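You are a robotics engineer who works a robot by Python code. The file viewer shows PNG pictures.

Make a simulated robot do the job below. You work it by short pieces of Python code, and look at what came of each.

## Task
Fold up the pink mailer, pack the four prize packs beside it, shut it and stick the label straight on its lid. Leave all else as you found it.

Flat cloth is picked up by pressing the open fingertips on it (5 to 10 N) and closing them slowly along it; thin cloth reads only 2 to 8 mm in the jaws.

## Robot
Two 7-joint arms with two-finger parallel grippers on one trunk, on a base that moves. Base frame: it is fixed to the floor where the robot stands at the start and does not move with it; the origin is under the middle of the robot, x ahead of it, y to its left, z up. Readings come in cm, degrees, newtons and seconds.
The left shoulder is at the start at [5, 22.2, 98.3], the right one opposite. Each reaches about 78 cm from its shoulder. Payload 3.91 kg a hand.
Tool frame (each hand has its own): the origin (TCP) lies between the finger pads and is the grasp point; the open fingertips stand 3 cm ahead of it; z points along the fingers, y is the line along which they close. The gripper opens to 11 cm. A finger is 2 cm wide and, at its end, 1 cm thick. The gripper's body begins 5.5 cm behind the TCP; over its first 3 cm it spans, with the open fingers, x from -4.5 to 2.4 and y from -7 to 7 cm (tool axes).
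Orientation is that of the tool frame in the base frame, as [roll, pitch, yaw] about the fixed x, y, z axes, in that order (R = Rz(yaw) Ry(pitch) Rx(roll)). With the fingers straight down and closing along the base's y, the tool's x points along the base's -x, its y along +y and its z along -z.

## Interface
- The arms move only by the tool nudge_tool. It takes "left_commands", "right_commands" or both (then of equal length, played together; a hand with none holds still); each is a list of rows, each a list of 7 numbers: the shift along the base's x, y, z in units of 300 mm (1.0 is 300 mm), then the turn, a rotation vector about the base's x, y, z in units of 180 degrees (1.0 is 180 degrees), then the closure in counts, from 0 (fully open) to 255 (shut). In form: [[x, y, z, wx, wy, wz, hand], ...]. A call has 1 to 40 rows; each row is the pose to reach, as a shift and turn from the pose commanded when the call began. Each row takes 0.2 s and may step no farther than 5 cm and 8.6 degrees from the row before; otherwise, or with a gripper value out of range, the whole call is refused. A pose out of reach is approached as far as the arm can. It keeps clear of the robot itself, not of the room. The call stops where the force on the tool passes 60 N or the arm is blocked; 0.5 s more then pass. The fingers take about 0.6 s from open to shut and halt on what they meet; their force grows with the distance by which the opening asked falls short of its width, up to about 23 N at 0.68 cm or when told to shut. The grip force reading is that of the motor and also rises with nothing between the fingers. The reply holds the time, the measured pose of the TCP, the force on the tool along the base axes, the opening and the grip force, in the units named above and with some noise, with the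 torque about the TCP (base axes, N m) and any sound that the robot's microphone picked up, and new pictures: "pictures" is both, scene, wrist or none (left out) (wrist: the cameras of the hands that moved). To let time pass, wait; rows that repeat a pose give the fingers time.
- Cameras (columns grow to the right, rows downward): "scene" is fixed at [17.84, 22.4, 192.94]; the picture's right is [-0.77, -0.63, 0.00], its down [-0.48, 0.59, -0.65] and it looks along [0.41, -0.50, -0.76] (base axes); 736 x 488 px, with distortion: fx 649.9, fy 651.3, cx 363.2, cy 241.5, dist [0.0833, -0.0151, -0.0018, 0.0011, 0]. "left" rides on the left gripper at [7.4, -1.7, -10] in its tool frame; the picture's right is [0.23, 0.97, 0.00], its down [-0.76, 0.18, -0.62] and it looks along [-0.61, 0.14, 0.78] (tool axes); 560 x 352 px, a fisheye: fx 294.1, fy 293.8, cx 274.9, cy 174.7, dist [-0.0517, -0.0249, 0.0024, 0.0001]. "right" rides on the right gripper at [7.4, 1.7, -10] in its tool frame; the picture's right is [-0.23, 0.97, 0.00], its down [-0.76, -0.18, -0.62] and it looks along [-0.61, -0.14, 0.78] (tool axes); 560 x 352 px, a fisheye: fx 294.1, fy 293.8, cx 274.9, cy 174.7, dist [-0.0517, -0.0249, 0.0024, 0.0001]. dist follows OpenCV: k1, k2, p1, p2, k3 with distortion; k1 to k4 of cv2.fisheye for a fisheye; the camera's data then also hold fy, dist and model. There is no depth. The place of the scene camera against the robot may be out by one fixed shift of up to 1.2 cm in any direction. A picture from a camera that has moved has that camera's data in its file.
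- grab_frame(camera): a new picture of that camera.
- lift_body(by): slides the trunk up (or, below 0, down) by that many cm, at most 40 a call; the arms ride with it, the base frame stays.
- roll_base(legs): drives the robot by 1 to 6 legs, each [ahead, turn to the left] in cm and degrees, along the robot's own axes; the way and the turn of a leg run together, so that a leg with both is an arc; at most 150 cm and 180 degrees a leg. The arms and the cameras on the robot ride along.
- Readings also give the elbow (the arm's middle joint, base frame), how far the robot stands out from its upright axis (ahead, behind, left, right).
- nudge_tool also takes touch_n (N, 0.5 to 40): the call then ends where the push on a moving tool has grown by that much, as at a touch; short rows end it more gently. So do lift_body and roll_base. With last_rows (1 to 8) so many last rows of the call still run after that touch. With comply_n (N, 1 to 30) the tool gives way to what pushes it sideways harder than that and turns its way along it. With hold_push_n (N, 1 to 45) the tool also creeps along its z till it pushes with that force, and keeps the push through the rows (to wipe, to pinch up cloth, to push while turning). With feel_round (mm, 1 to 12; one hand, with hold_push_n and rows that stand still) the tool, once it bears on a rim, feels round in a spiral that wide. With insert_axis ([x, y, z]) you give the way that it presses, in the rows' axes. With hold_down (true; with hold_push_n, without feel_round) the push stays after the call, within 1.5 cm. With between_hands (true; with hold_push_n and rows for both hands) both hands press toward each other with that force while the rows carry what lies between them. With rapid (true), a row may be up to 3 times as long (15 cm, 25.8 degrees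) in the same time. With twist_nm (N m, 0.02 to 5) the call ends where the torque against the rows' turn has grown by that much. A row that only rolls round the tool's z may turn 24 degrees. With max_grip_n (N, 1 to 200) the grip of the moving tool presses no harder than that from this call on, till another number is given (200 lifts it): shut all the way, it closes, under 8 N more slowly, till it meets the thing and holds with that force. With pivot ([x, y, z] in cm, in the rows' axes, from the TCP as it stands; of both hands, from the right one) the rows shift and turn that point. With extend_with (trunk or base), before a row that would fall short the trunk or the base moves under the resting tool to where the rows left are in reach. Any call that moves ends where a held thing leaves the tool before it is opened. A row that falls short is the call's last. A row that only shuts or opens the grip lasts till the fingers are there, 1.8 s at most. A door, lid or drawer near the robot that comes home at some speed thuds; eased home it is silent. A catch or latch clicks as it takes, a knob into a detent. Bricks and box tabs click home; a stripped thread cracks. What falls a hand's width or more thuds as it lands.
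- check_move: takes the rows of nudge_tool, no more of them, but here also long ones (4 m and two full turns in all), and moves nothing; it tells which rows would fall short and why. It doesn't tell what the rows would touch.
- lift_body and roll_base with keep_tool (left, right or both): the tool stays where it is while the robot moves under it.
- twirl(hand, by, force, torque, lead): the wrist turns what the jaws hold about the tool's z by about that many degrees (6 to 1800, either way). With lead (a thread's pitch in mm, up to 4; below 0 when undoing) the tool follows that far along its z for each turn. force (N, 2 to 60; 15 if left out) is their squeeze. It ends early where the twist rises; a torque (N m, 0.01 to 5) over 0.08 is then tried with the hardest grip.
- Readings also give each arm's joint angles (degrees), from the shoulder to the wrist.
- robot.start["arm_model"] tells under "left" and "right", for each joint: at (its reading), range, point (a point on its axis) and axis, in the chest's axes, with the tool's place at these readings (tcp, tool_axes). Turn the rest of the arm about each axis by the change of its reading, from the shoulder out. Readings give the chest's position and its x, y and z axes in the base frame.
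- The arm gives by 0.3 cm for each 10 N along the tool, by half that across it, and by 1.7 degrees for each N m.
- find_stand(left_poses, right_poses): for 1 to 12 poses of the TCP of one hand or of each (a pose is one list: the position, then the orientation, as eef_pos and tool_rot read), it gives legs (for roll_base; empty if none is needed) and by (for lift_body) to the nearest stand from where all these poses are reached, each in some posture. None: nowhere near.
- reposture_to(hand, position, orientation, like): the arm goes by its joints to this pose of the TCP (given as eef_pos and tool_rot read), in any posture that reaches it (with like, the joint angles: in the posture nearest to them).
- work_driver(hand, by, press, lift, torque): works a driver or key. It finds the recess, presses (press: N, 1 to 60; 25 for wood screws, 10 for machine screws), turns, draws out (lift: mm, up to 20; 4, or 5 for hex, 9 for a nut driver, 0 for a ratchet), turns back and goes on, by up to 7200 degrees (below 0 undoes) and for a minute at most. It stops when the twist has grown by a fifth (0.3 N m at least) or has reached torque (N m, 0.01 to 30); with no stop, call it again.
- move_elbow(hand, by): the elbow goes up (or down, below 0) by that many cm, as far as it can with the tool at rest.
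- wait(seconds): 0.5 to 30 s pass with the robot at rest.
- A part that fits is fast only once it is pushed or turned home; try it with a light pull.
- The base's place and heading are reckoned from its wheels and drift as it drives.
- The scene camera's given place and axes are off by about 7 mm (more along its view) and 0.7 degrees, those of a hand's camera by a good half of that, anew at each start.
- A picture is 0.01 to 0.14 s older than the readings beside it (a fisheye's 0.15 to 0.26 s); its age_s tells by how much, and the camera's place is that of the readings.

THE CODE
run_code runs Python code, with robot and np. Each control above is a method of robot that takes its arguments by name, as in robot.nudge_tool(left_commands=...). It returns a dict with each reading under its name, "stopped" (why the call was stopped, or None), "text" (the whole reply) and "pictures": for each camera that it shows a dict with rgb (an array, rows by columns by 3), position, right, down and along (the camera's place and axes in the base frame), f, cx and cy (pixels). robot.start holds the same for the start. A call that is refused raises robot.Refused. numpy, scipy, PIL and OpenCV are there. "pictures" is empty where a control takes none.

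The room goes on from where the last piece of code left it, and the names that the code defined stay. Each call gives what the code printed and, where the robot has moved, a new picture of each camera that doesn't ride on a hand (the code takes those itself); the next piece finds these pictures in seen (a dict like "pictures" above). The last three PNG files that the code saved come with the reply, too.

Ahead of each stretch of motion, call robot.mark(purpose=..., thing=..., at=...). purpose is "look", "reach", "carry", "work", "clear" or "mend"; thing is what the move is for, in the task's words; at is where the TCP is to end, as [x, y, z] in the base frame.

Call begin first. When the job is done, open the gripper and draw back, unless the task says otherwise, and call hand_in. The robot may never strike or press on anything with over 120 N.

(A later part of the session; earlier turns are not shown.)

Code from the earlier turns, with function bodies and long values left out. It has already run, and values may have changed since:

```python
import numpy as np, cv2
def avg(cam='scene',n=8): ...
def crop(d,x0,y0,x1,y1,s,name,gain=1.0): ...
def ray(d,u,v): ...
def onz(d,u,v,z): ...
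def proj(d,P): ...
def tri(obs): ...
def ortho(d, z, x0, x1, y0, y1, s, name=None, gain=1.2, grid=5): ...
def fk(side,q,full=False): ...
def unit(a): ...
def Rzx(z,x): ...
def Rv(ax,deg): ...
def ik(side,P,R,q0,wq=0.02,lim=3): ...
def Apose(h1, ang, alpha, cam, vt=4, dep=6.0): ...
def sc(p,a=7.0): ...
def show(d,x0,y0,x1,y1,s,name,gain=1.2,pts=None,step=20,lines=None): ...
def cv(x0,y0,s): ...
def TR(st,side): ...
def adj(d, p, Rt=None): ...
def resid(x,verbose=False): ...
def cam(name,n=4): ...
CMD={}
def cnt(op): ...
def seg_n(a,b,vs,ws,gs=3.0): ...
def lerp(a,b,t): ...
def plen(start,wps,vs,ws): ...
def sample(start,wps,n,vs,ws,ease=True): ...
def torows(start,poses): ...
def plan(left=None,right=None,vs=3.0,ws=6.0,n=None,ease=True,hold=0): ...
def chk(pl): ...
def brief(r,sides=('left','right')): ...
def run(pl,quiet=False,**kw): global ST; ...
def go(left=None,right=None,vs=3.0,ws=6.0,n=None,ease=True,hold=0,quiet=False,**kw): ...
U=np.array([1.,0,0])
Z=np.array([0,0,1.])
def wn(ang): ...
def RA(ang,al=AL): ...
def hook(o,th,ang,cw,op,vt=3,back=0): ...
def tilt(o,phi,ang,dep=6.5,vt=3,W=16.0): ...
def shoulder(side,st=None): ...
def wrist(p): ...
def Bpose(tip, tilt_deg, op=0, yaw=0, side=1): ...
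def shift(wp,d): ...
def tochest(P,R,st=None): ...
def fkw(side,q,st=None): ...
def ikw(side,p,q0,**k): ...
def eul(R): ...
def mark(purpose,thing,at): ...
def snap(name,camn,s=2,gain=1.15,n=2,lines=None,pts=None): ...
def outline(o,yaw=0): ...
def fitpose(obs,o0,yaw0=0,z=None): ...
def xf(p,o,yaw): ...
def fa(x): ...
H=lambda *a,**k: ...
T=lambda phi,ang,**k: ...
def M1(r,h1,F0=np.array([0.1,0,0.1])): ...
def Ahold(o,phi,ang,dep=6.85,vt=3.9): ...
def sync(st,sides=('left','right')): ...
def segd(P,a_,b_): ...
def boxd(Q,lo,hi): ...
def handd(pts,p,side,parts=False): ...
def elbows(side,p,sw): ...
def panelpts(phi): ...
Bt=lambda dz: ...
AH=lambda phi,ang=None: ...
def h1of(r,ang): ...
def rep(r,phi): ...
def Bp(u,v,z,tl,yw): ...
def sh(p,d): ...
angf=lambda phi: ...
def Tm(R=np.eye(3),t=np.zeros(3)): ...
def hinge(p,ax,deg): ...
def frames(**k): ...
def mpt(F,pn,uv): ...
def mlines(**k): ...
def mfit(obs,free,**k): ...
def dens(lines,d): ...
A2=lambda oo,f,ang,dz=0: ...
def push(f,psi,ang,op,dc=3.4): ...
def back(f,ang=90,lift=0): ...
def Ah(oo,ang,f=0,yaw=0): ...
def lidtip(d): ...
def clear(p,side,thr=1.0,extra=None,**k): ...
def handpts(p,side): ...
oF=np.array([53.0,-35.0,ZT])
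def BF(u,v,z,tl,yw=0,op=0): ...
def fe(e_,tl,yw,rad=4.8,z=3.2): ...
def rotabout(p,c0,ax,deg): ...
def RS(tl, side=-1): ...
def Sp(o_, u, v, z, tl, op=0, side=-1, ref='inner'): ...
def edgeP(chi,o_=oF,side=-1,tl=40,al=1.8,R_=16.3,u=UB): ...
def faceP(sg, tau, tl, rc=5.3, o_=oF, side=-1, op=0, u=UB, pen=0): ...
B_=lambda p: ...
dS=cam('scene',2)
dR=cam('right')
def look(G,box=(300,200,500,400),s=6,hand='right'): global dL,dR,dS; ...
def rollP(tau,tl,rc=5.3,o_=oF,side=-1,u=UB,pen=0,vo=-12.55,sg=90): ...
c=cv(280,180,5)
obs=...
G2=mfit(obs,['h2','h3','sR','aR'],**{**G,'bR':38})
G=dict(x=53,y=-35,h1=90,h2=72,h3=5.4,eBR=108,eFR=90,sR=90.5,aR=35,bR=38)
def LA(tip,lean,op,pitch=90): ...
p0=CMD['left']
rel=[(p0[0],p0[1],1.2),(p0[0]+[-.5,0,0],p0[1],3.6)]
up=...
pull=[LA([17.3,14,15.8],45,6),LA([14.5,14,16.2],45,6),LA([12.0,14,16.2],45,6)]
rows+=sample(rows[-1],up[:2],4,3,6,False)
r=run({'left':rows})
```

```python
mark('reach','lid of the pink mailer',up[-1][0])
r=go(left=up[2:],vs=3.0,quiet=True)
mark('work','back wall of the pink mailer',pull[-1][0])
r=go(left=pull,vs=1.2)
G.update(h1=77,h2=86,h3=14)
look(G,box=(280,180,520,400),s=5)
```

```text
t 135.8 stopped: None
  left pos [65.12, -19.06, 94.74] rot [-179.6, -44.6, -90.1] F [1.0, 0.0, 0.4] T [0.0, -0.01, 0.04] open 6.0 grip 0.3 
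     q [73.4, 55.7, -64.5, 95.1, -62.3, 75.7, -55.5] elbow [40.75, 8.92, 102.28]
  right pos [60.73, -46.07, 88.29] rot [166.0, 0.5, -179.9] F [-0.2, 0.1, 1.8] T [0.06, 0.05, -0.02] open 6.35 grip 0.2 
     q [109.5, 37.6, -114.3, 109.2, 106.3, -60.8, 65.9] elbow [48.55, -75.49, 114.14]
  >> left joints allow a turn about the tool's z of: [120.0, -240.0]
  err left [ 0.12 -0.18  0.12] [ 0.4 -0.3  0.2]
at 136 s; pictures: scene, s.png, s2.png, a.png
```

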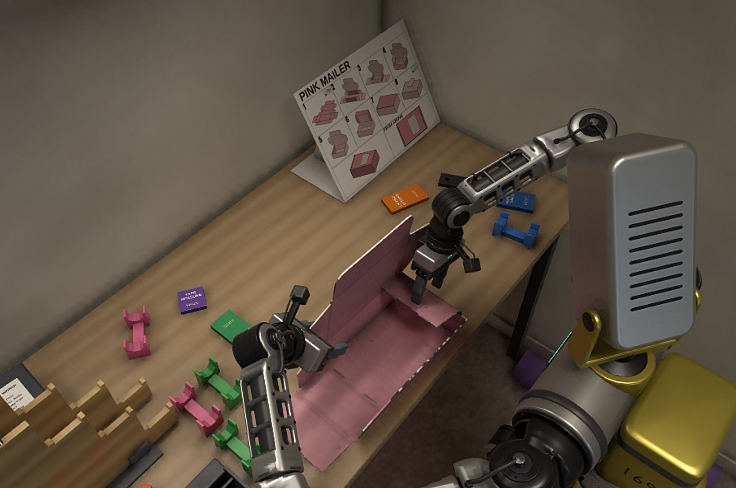

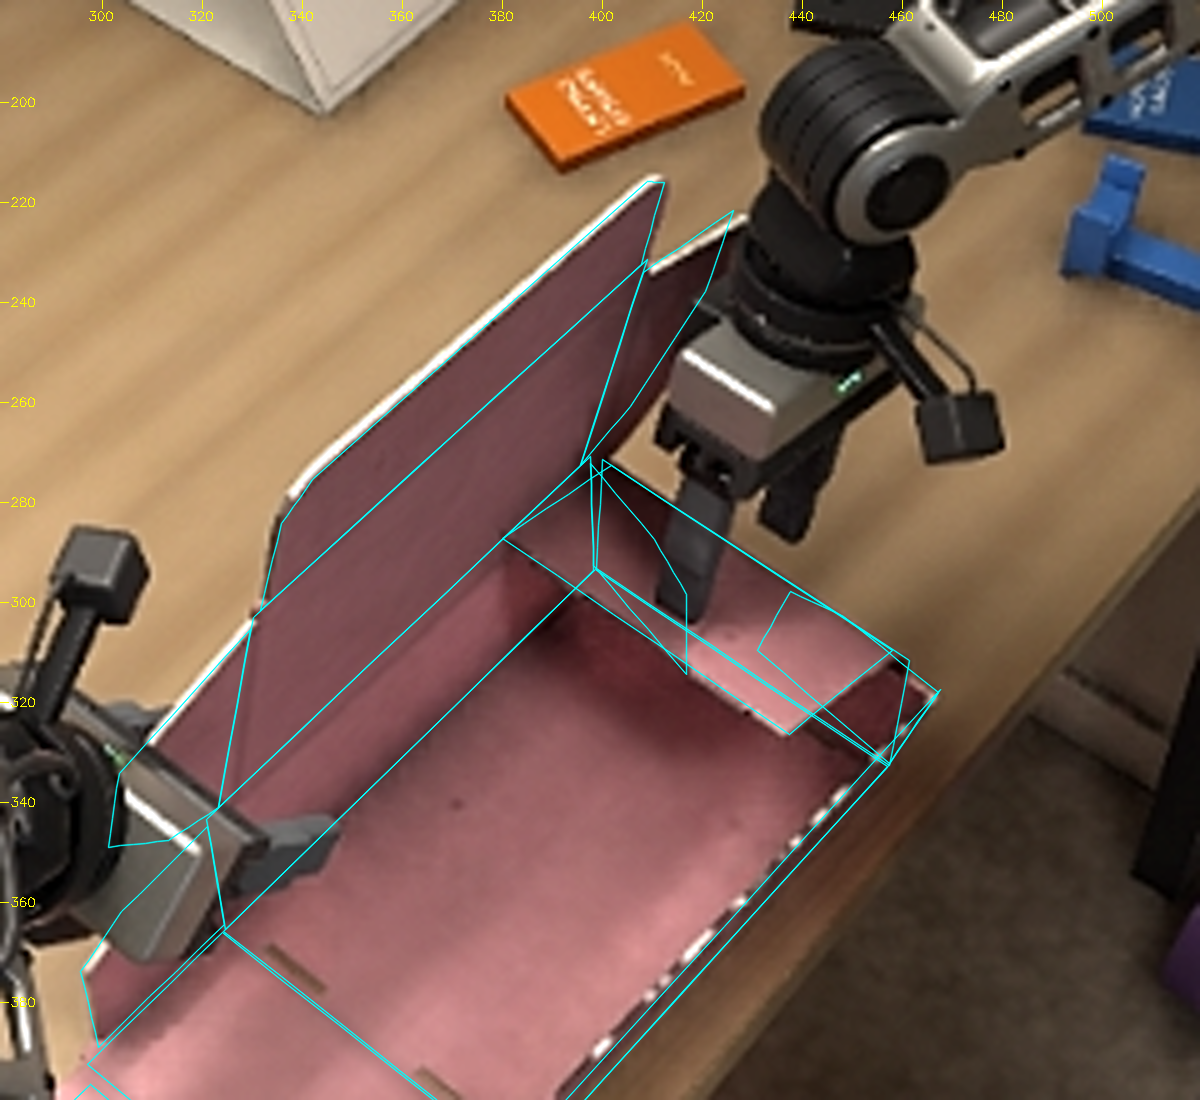

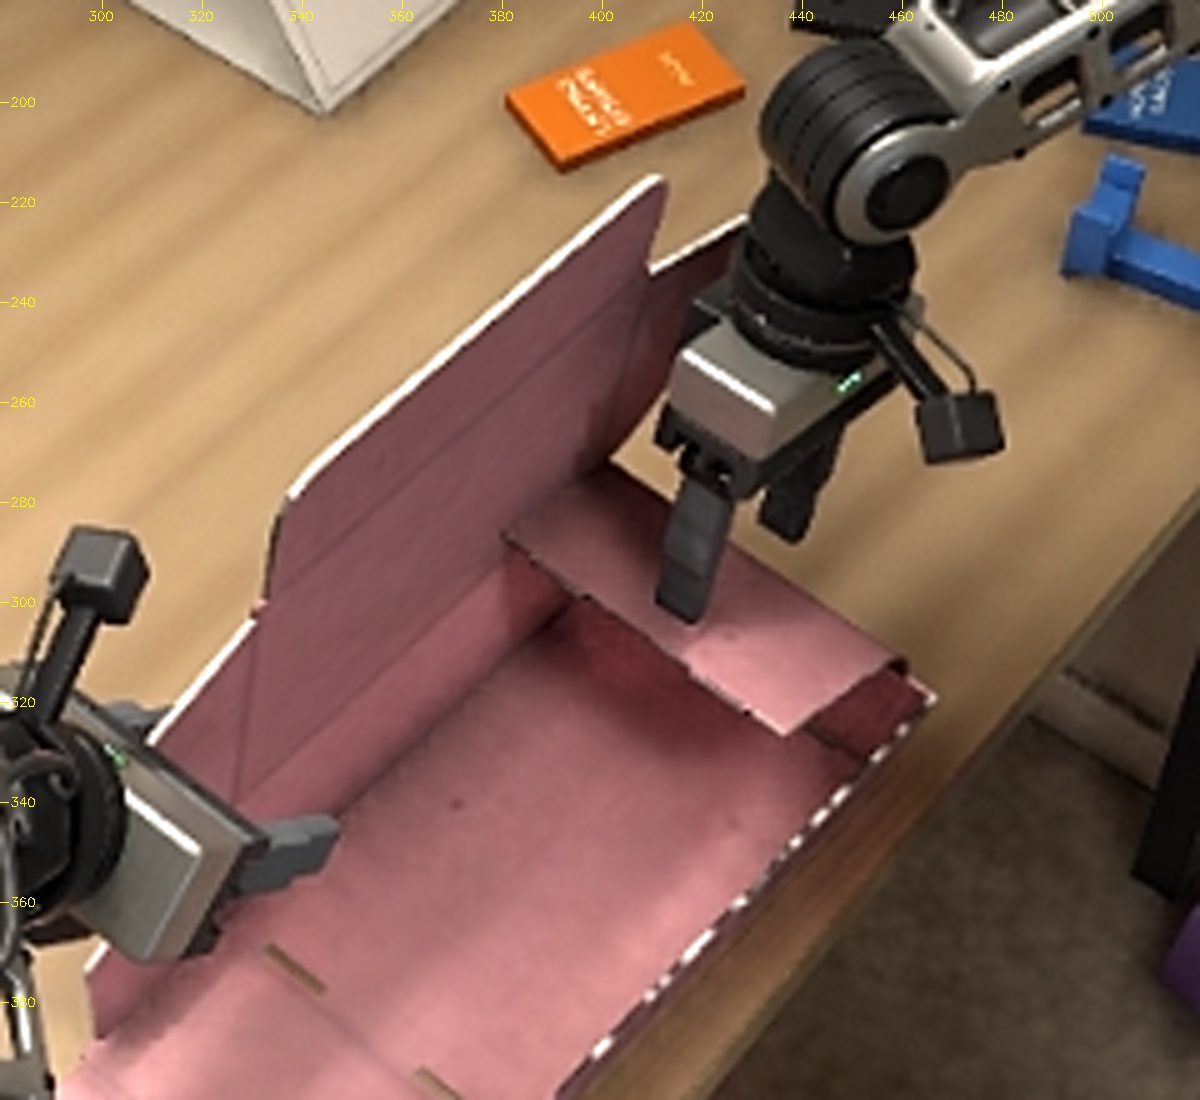

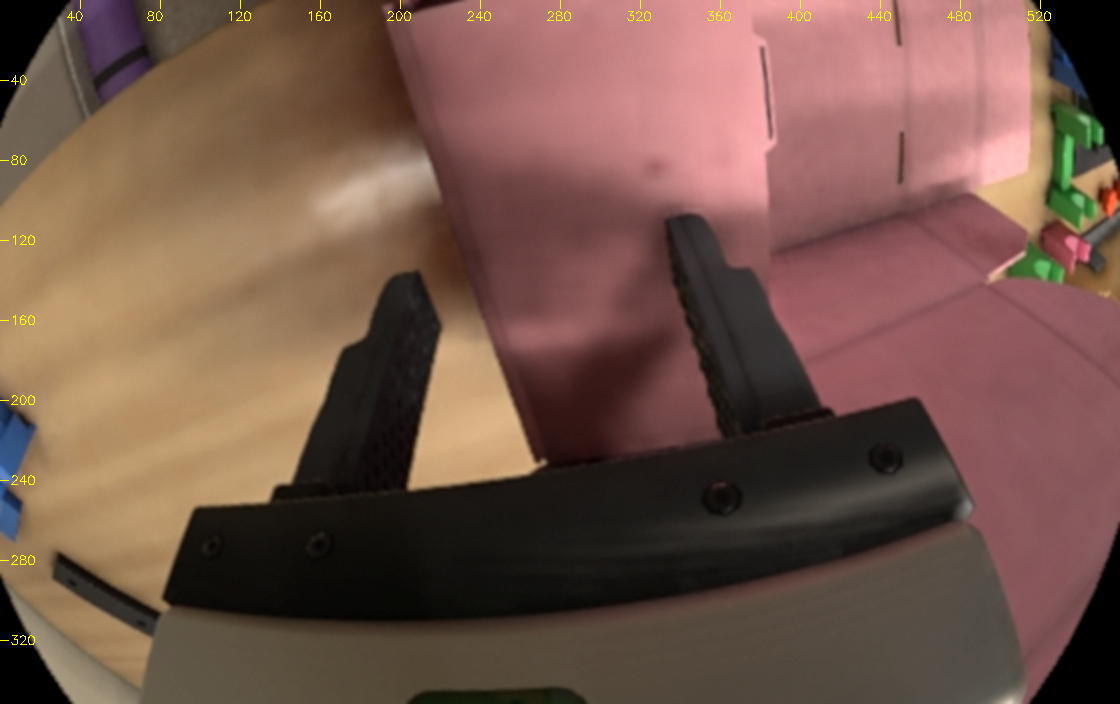

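```python
wp=[B_(rollP(80,14,vo=-13.0)),B_(rollP(90,15,vo=-12.75)),B_(rollP(100,15)),B_(rollP(110,14)),B_(rollP(120,12))]
mark('work','right inner wall of the pink mailer',wp[-1][0])
r=go(right=wp,vs=0.55,ease=False,touch_n=12)
G.update(aR=60,bR=60,h2=88,h3=12,eBR=92)
look(G,box=(280,180,520,400),s=5)
```

```text
t 138.1 stopped: stopped in row 8 (right hand): the force on the tool changed by as much as was asked; the commanded pose now lies on the row's line, as far along as the tool got
  left pos [65.15, -19.05, 94.79] rot [-179.7, -44.6, -90.2] F [0.8, 1.2, 0.3] T [0.02, 0.01, 0.02] open 5.99 grip 0.4 
     q [73.0, 55.6, -64.6, 94.8, -62.4, 75.5, -55.9] elbow [40.79, 8.99, 102.93]
  right pos [61.02, -45.21, 85.55] rot [165.6, 0.3, 179.8] F [-1.0, -0.1, 3.8] T [0.13, 0.05, 0.02] open 5.47 grip 0.8 
     q [105.6, 35.4, -115.6, 107.6, 103.2, -57.4, 67.1] elbow [49.27, -74.41, 113.12]
  >> right joints allow a turn about the tool's z of: [120.0, -240.0]
  >> stopped in row 8 (right hand): the force on the tool changed by as much as was asked; the commanded pose now lies on the row's line, as far along as the tool got
  err right [-0.02 -0.01  0.12] [0.2 0.1 0. ]
at 138 s; pictures: scene, s.png, s2.png, a.png
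```

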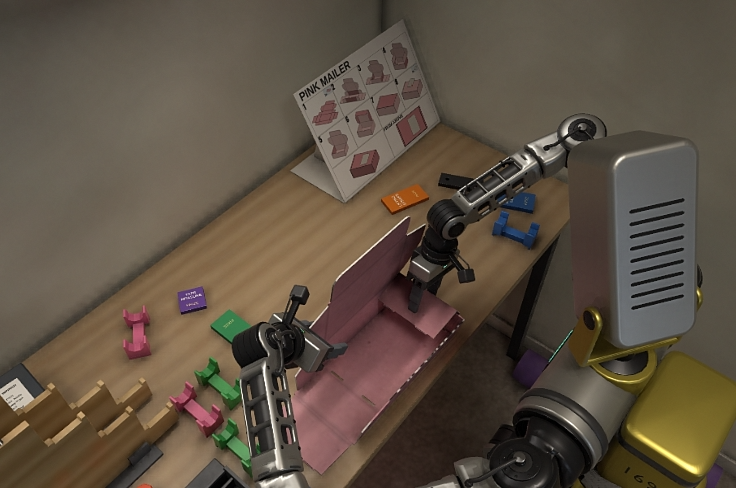

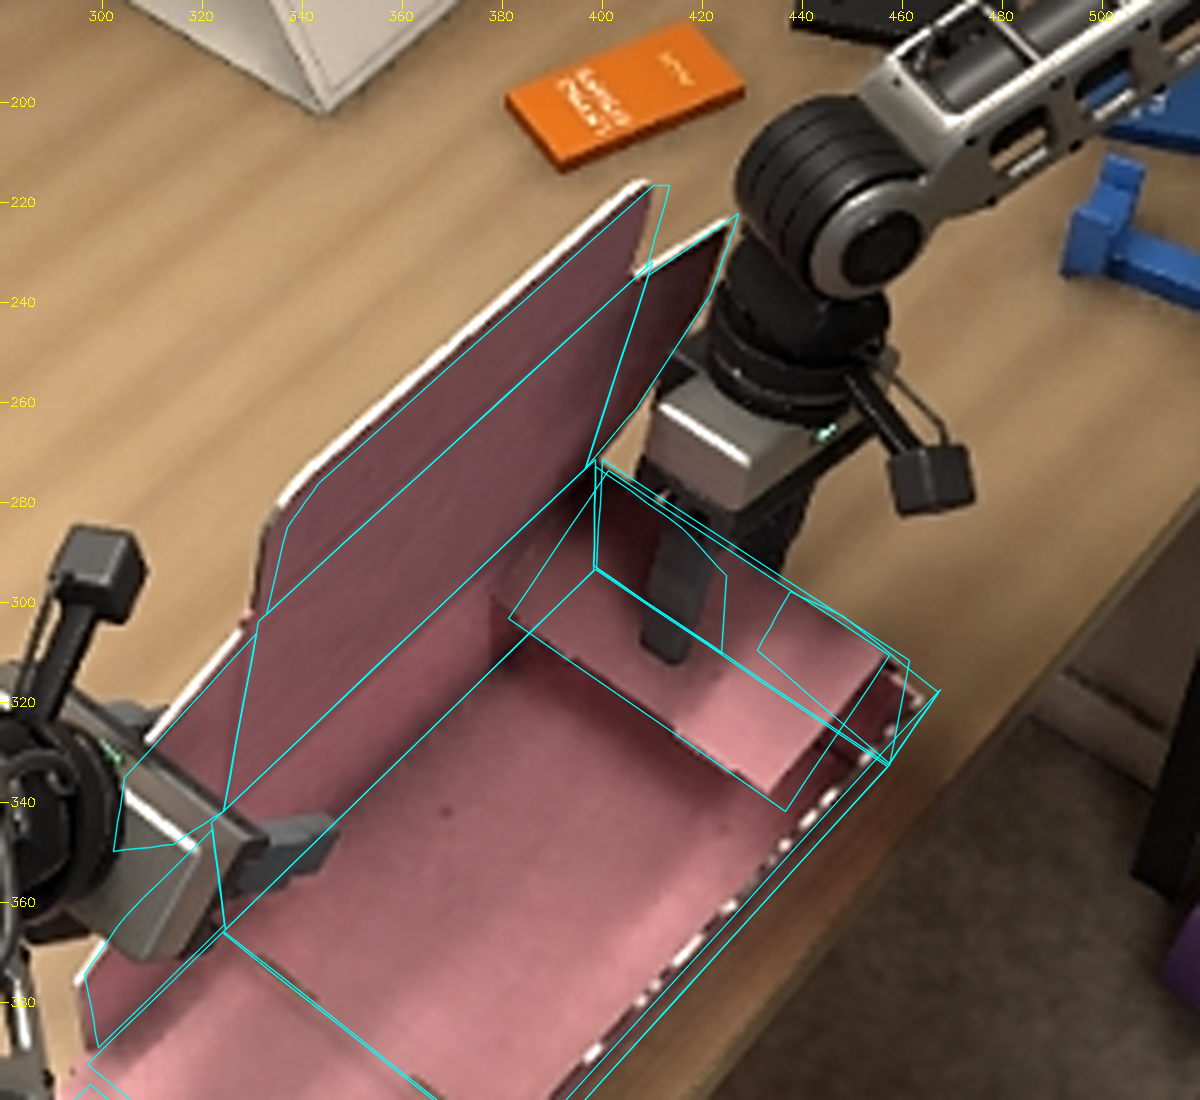

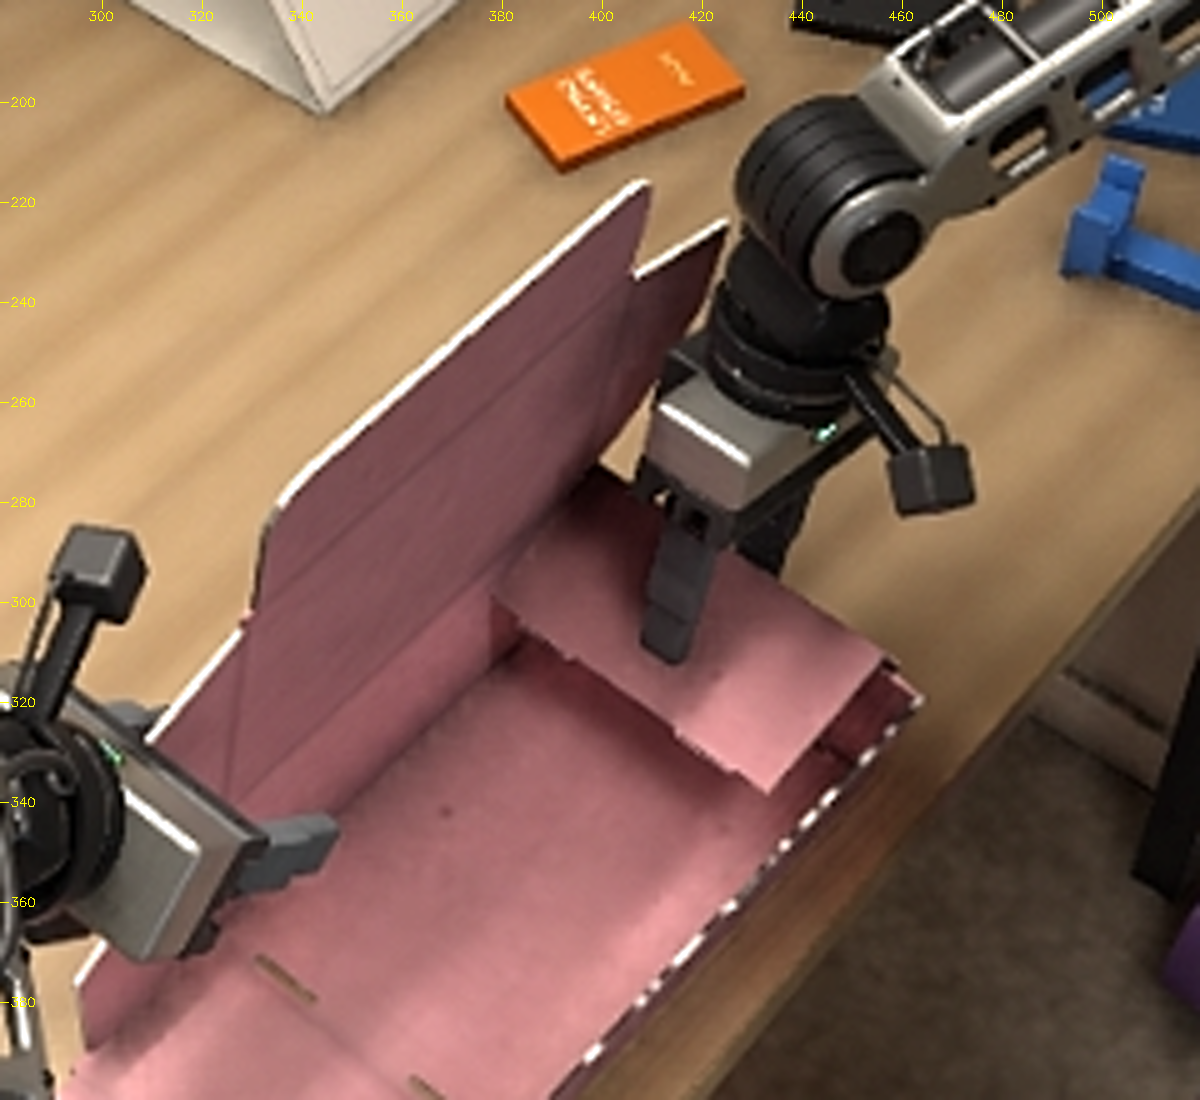

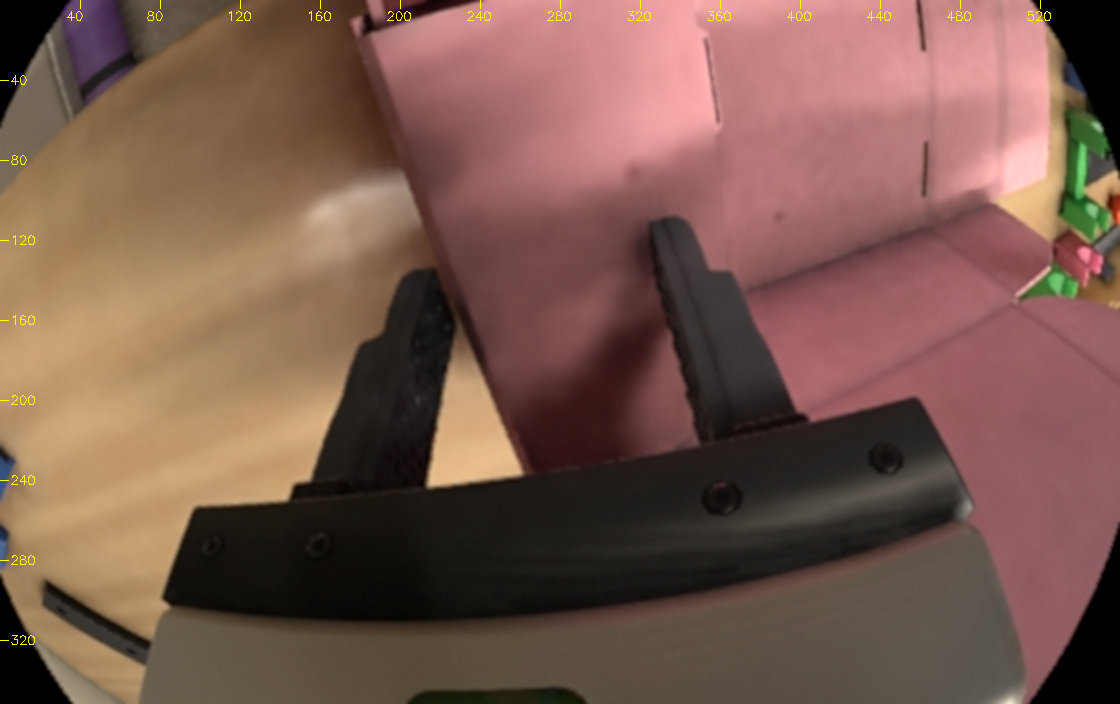

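```python
c=cv(280,180,5)
print([ (round(p[2],2)) for p in sample(B_(rollP(73,13,vo=-13.1)),wp,10,.55,6,False)])
# slots: left ones seen from the scene camera
obs=[(dS,'inR',(15.4,-28.35),c(492,596)),(dS,'inR',(0.7,-28.35),c(767,793)),(dS,'inR',(0.7,-20.7),c(884,656)),(dS,'dR',(36.3,-18),c(725,221)),(dS,'dR',(38.4,-11.4),c(636,274)),(dS,'front',(-7.6,-12.1),c(920,700)),
     (dS,'base',(12.25,11.7),c(286,978)),(dS,'eBL',(22,19.45),c(78,984))]
a2=lambda u,v:((u+.5)/2-.5,(v+.5)/2-.5)
obs+=[(dR,'base',(12.25,11.7),a2(925,168)),(dR,'inR',(0.7,-20.7),a2(366,34)),(dR,'outR',(0.05,-20.15),a2(354,19)),(dR,'inL',(15.4,28.35),a2(1046,177))]
G2=mfit(obs,['x','y','yaw','h1','h2','h3','sR','aR'],**{**G,'bR':52})
show(dS,280,180,520,400,5,'s.png',1.7,lines=dens(mlines(**G2),dS))
show(dR,0,0,560,352,2,'a.png',1.5,lines=dens(mlines(**G2),dR))
```

```text
[np.float64(5.84), np.float64(6.39), np.float64(6.35), np.float64(6.31), np.float64(6.22), np.float64(6.12), np.float64(6.0), np.float64(5.89), np.float64(5.69), np.float64(5.46)]
{'x': 53.3, 'y': -34.5, 'yaw': -0.1, 'h1': 77.6, 'h2': 92.4, 'h3': 5.0, 'sR': 89.6, 'aR': 46.6} res [-1.3, -0.6, -0.1, -0.9, -0.7, -0.2, 0.6, -1.0, -0.2, 0.5, 1.2, -1.5, 0.3, 0.5, -0.0, -0.0, 1.7, 0.6, 3.9, 1.5, -4.3, -2.2, 0.6, 0.2]
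at 138 s; pictures: s.png, a.png
```

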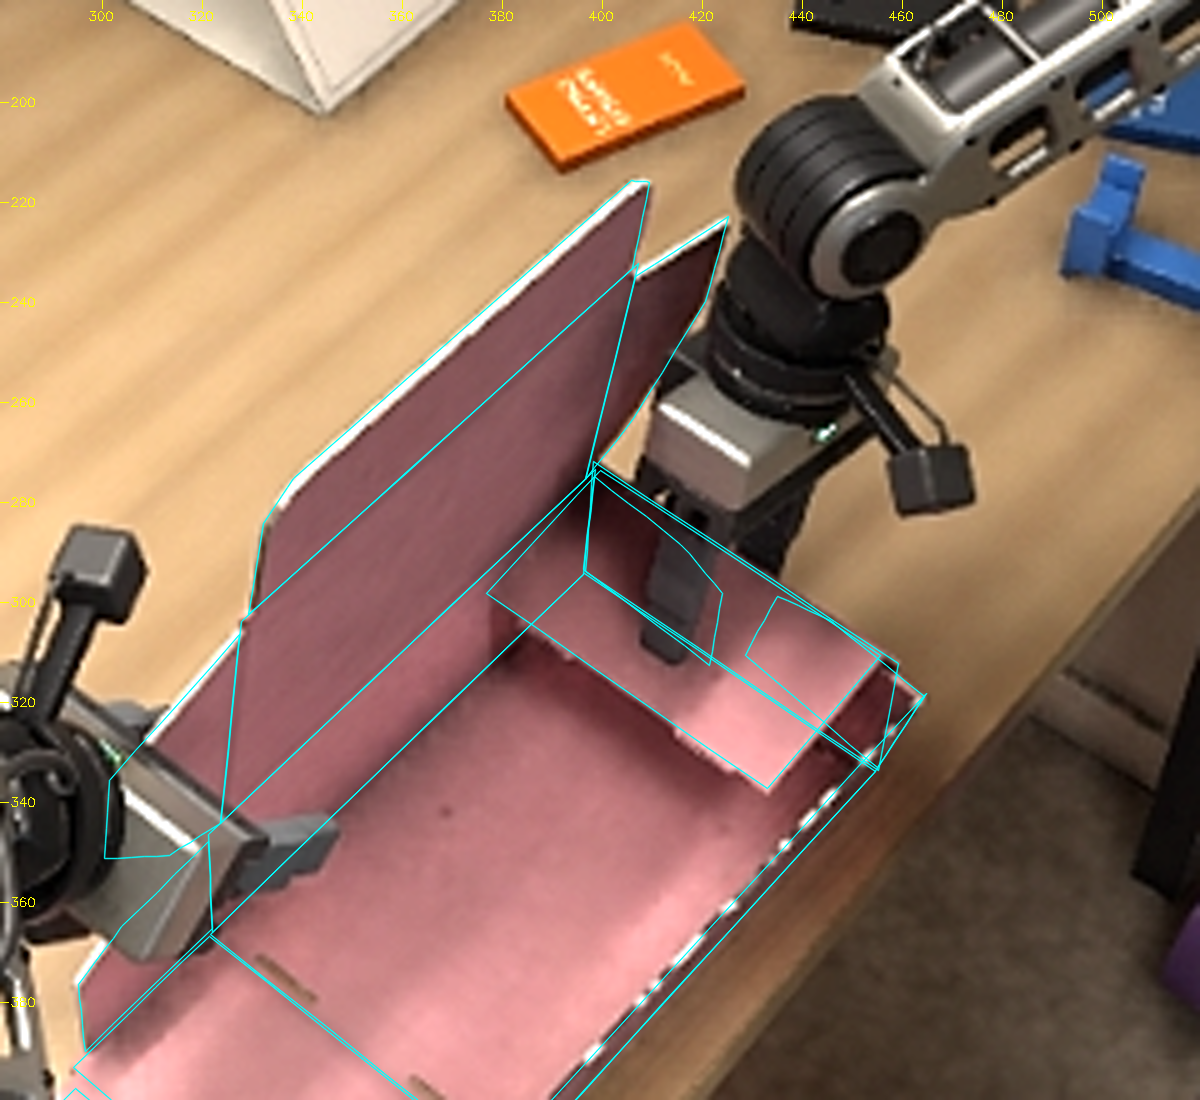

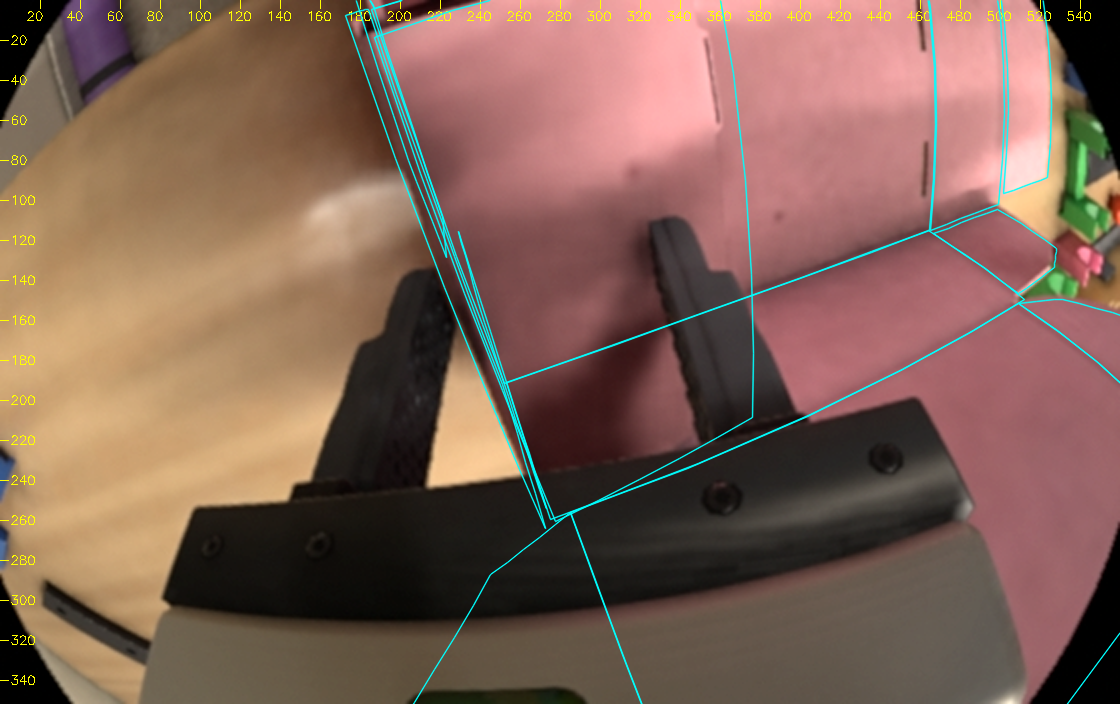

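```python
o2=np.array([53.3,-34.5,76.3])
rows=[B_(rollP(t,tl,rc=4.8,o_=o2,u=7.7)) for t,tl in[(112,13.5),(121,12),(129,10.5),(136,9),(143,7.5),(150,6)]]
print([round(p[2],2) for p in rows])
rows=[q for p in rows for q in (p,)]
mark('work','right inner wall of the pink mailer',rows[-1][0])
r=run({'right':rows},touch_n=18)
G=dict(G2);G.update(aR=75,bR=75,h2=90,h3=8,h1=82)
look(G,box=(280,180,520,400),s=5)
```

```text
[np.float64(5.31), np.float64(4.97), np.float64(4.59), np.float64(4.2), np.float64(3.75), np.float64(3.27)]
t 139.5 stopped: stopped in row 4 (right hand): the force on the tool changed by as much as was asked; the commanded pose now lies on the row's line, as far along as the tool got
  left pos [65.13, -19.06, 94.79] rot [-179.7, -44.6, -90.2] F [0.4, -0.5, -0.1] T [-0.04, -0.01, 0.01] open 6.02 grip 0.1 
     q [73.0, 55.6, -64.6, 94.9, -62.4, 75.5, -55.9] elbow [40.71, 8.98, 102.69]
  right pos [61.16, -45.18, 85.35] rot [168.5, 0.2, -180.0] F [0.0, -0.9, 4.4] T [0.06, 0.0, 0.03] open 4.6 grip 9.0 
     q [105.6, 33.4, -115.7, 106.4, 102.6, -59.4, 68.0] elbow [49.93, -73.83, 113.46]
  >> right joints allow a turn about the tool's z of: [120.0, -240.0]
  >> stopped in row 4 (right hand): the force on the tool changed by as much as was asked; the commanded pose now lies on the row's line, as far along as the tool got
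  err right [-0.   -0.03  0.15] [ 0.1 -0.   0.1]
at 139 s; pictures: scene, s.png, s2.png, a.png
```

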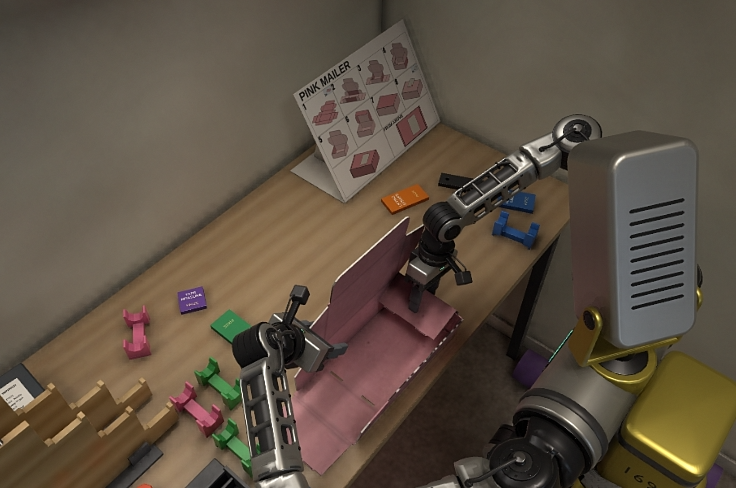

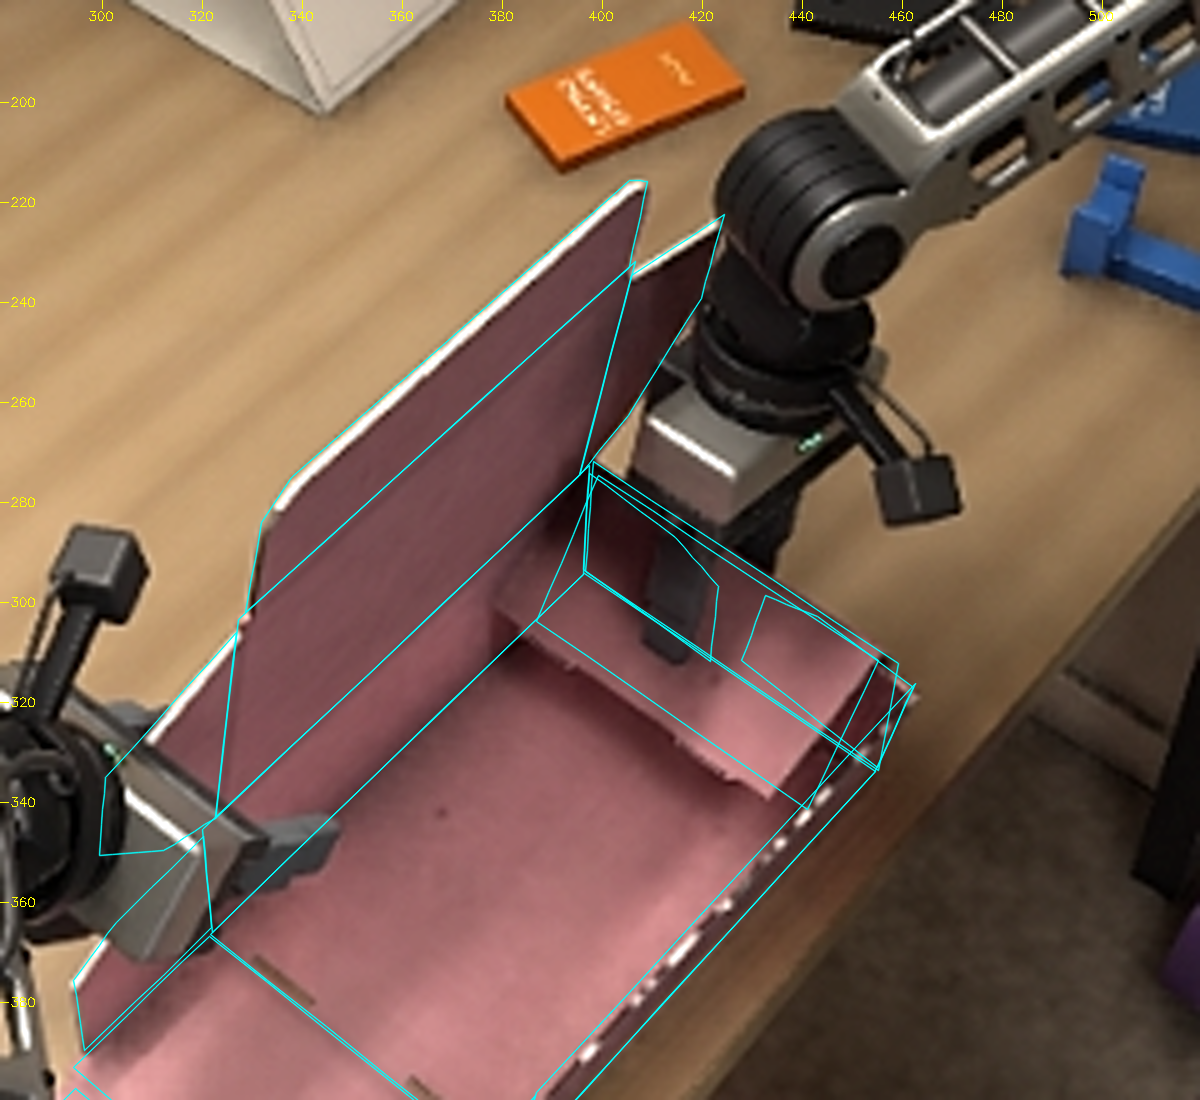

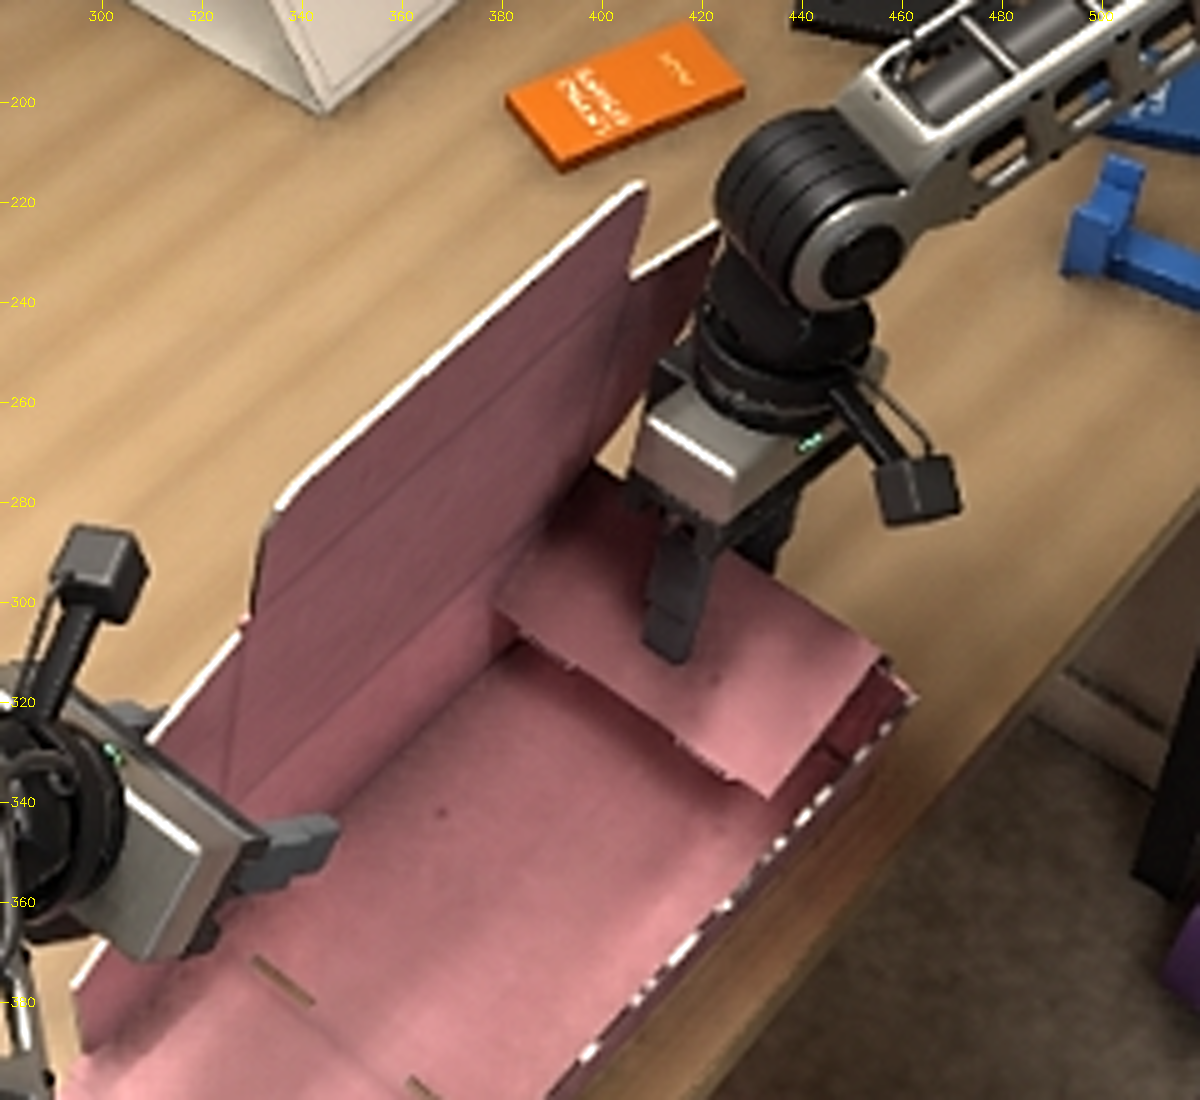

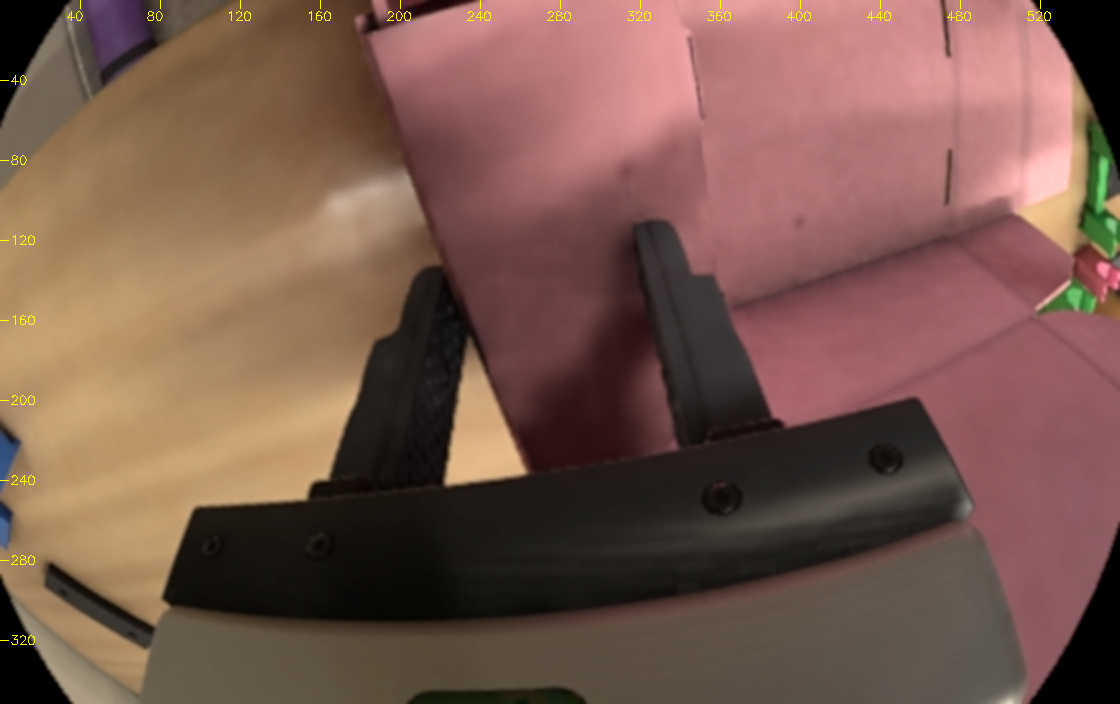

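```python
c=cv(280,180,5)
obs=[(dS,'inR',(15.4,-28.35),c(495,605)),(dS,'inR',(0.7,-28.35),c(767,798)),(dS,'inR',(0.7,-20.7),c(880,655)),(dS,'dR',(38.4,-11.4),c(633,275)),(dS,'front',(-7.6,-12.1),c(915,698)),
     (dS,'base',(12.25,11.7),c(283,980)),(dS,'eBL',(22,19.45),c(75,988)),(dR,'base',(12.25,11.7),a2(949,178)),(dR,'inL',(15.4,28.35),a2(1070,188))]
G3=mfit(obs,['x','y','yaw','h1','h2','h3','aR'],**{**G,'bR':55,'sR':90})
o2=np.array([G3['x'],G3['y'],76.3])
def earP(which,e,g,lean=60,op=6,r_=5.8,s_=4.2,gap=0.):
    # the finger of the left hand that pushes a left ear (far finger for the back ear, near or shut fingers for the front ear)
    F=frames(**{**g,'e%sL'%which:e});T_=F['e%sL'%which];m=-T_[:3,2]
    C=mpt(F,'e%sL'%which,((16.1+s_) if which=='B' else (0.1-s_),12.1+r_,-.28-gap))
    R=Rv(Z,g['yaw'])@RA(90,lean);sg=1 if which=='B' else -1;uu=Rv(Z,g['yaw'])@U
    ys=(op/2,op/2+1) if op>0.5 else (-1,1)
    cs=[R[:,0]*x+uu*sg*y+3*R[:,2] for x in(-1,1) for y in ys];k=np.argmin([q@m for q in cs])
    ref=R[:,0]*1+uu*sg*np.mean(ys)+3*R[:,2]
    P=C-ref;P=P+m*((C-(P+cs[k]))@m)
    return (P,R,op)
Gp={**G3,'h2':80,'h3':6}
oF=o2.copy()
pre=[LA([15.3,15.5,15],48,6),LA([15.6,17.5,9],57,6),earP('B',0,Gp,gap=.7)]
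fold=[earP('B',e,Gp) for e in range(0,151,10)]
for p in sample(CMD['left'],pre,8,3,6,False): print((p[0]-oF).round(1),clear(p,'left',1.0,**Gp))
for e,p in zip(range(0,151,10),fold): print(e,(p[0]-oF).round(1),clear(p,'left',1.2,**{**Gp,'eBL':e}))
chk({'left':pre+fold});
```

```text
{'x': 53.3, 'y': -34.4, 'yaw': -0.3, 'h1': 79.3, 'h2': 93.2, 'h3': 3.4, 'aR': 50.3} res [-1.6, -0.1, -0.3, 0.5, -0.2, 0.5, -0.0, 0.1, 1.3, -1.6, 0.6, 0.1, 0.6, -0.7, 1.2, -0.9, -0.6, 1.1]
[13.5 16.6 17.7] ['f-1-dL:0.1']
[15.3 17.7 17. ] ['f-1-dL:-0.0']
[15.4 18.4 15. ] ['f-1-dL:0.3']
[15.5 19.2 13. ] ['f-1-dL:0.6']
[15.6 19.9 10.9] []
[15.4 20.3  8.8] []
[15.1 20.6  6.7] ['f-1-eBL:0.8']
[14.9 20.9  4.5] ['f-1-eBL:0.8']
0 [14.2 20.9  4.6] ['f-1-eBL:0.2']
10 [13.2 21.   4.8] ['f-1-eBL:0.4']
20 [12.2 20.8  5. ] ['f-1-eBL:0.4']
30 [11.2 20.5  5.2] ['f-1-eBL:0.4']
40 [10.3 20.   5.3] ['f-1-eBL:0.4']
50 [ 9.4 19.3  5.5] ['f-1-eBL:0.4']
60 [ 8.7 18.5  5.6] ['f-1-eBL:0.4']
70 [ 8.2 17.6  5.7] ['f-1-eBL:0.4']
80 [ 7.9 16.5  5.8] ['f-1-eBL:0.4']
90 [ 7.7 15.4  5.8] ['f-1-eBL:0.4']
100 [ 7.7 14.5  5.8] ['f-1-eBL:0.4']
110 [ 7.9 13.6  5.7] ['f-1-eBL:0.5']
120 [ 8.2 12.7  5.7] ['f-1-eBL:0.5']
130 [ 8.6 11.9  5.6] ['f-1-eBL:0.5']
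140 [ 9.2 11.1  5.5] ['f-1-eBL:0.5']
150 [ 9.9 10.5  5.4] ['f-1-eBL:0.4']
every row is in reach
at 139 s; pictures: scene
```

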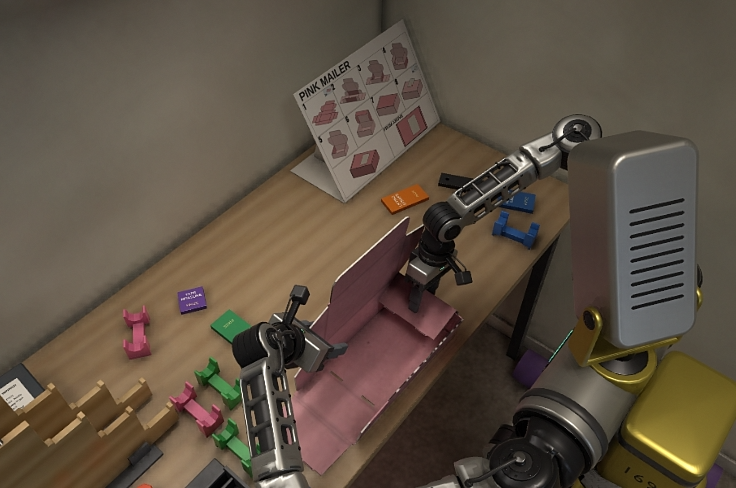

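```python
pre=[LA([14.5,14.3,16.2],45,6),LA([16.6,15.5,15.2],48,6),LA([16.1,17.5,9],57,6),earP('B',0,Gp,gap=.7)]
mark('reach','back left ear of the pink mailer',pre[-1][0])
r=go(left=pre,vs=2.0)
look(Gp,box=(250,200,490,420),s=5,hand='left')
```

```text
t 141.8 stopped: None
  left pos [68.27, -13.6, 80.94] rot [-179.6, -59.6, -90.5] F [0.3, -0.3, -0.4] T [0.02, 0.02, 0.06] open 6.02 grip 0.1 
     q [52.8, 49.3, -59.7, 67.1, -51.0, 75.6, -91.7] elbow [40.02, 7.1, 95.29]
  right pos [61.08, -45.15, 85.34] rot [168.8, 0.3, 179.9] F [-0.5, -2.2, 4.8] T [-0.05, 0.01, -0.01] open 4.34 grip 4.9 
     q [105.7, 33.2, -115.8, 106.5, 102.4, -59.7, 68.4] elbow [50.11, -73.65, 113.44]
  >> left joints allow a turn about the tool's z of: [80.0, -280.0]
  err left [ 0.1  -0.09  0.13] [ 0.4 -0.2  0.1]
at 142 s; pictures: scene, s.png, s2.png, a.png
```

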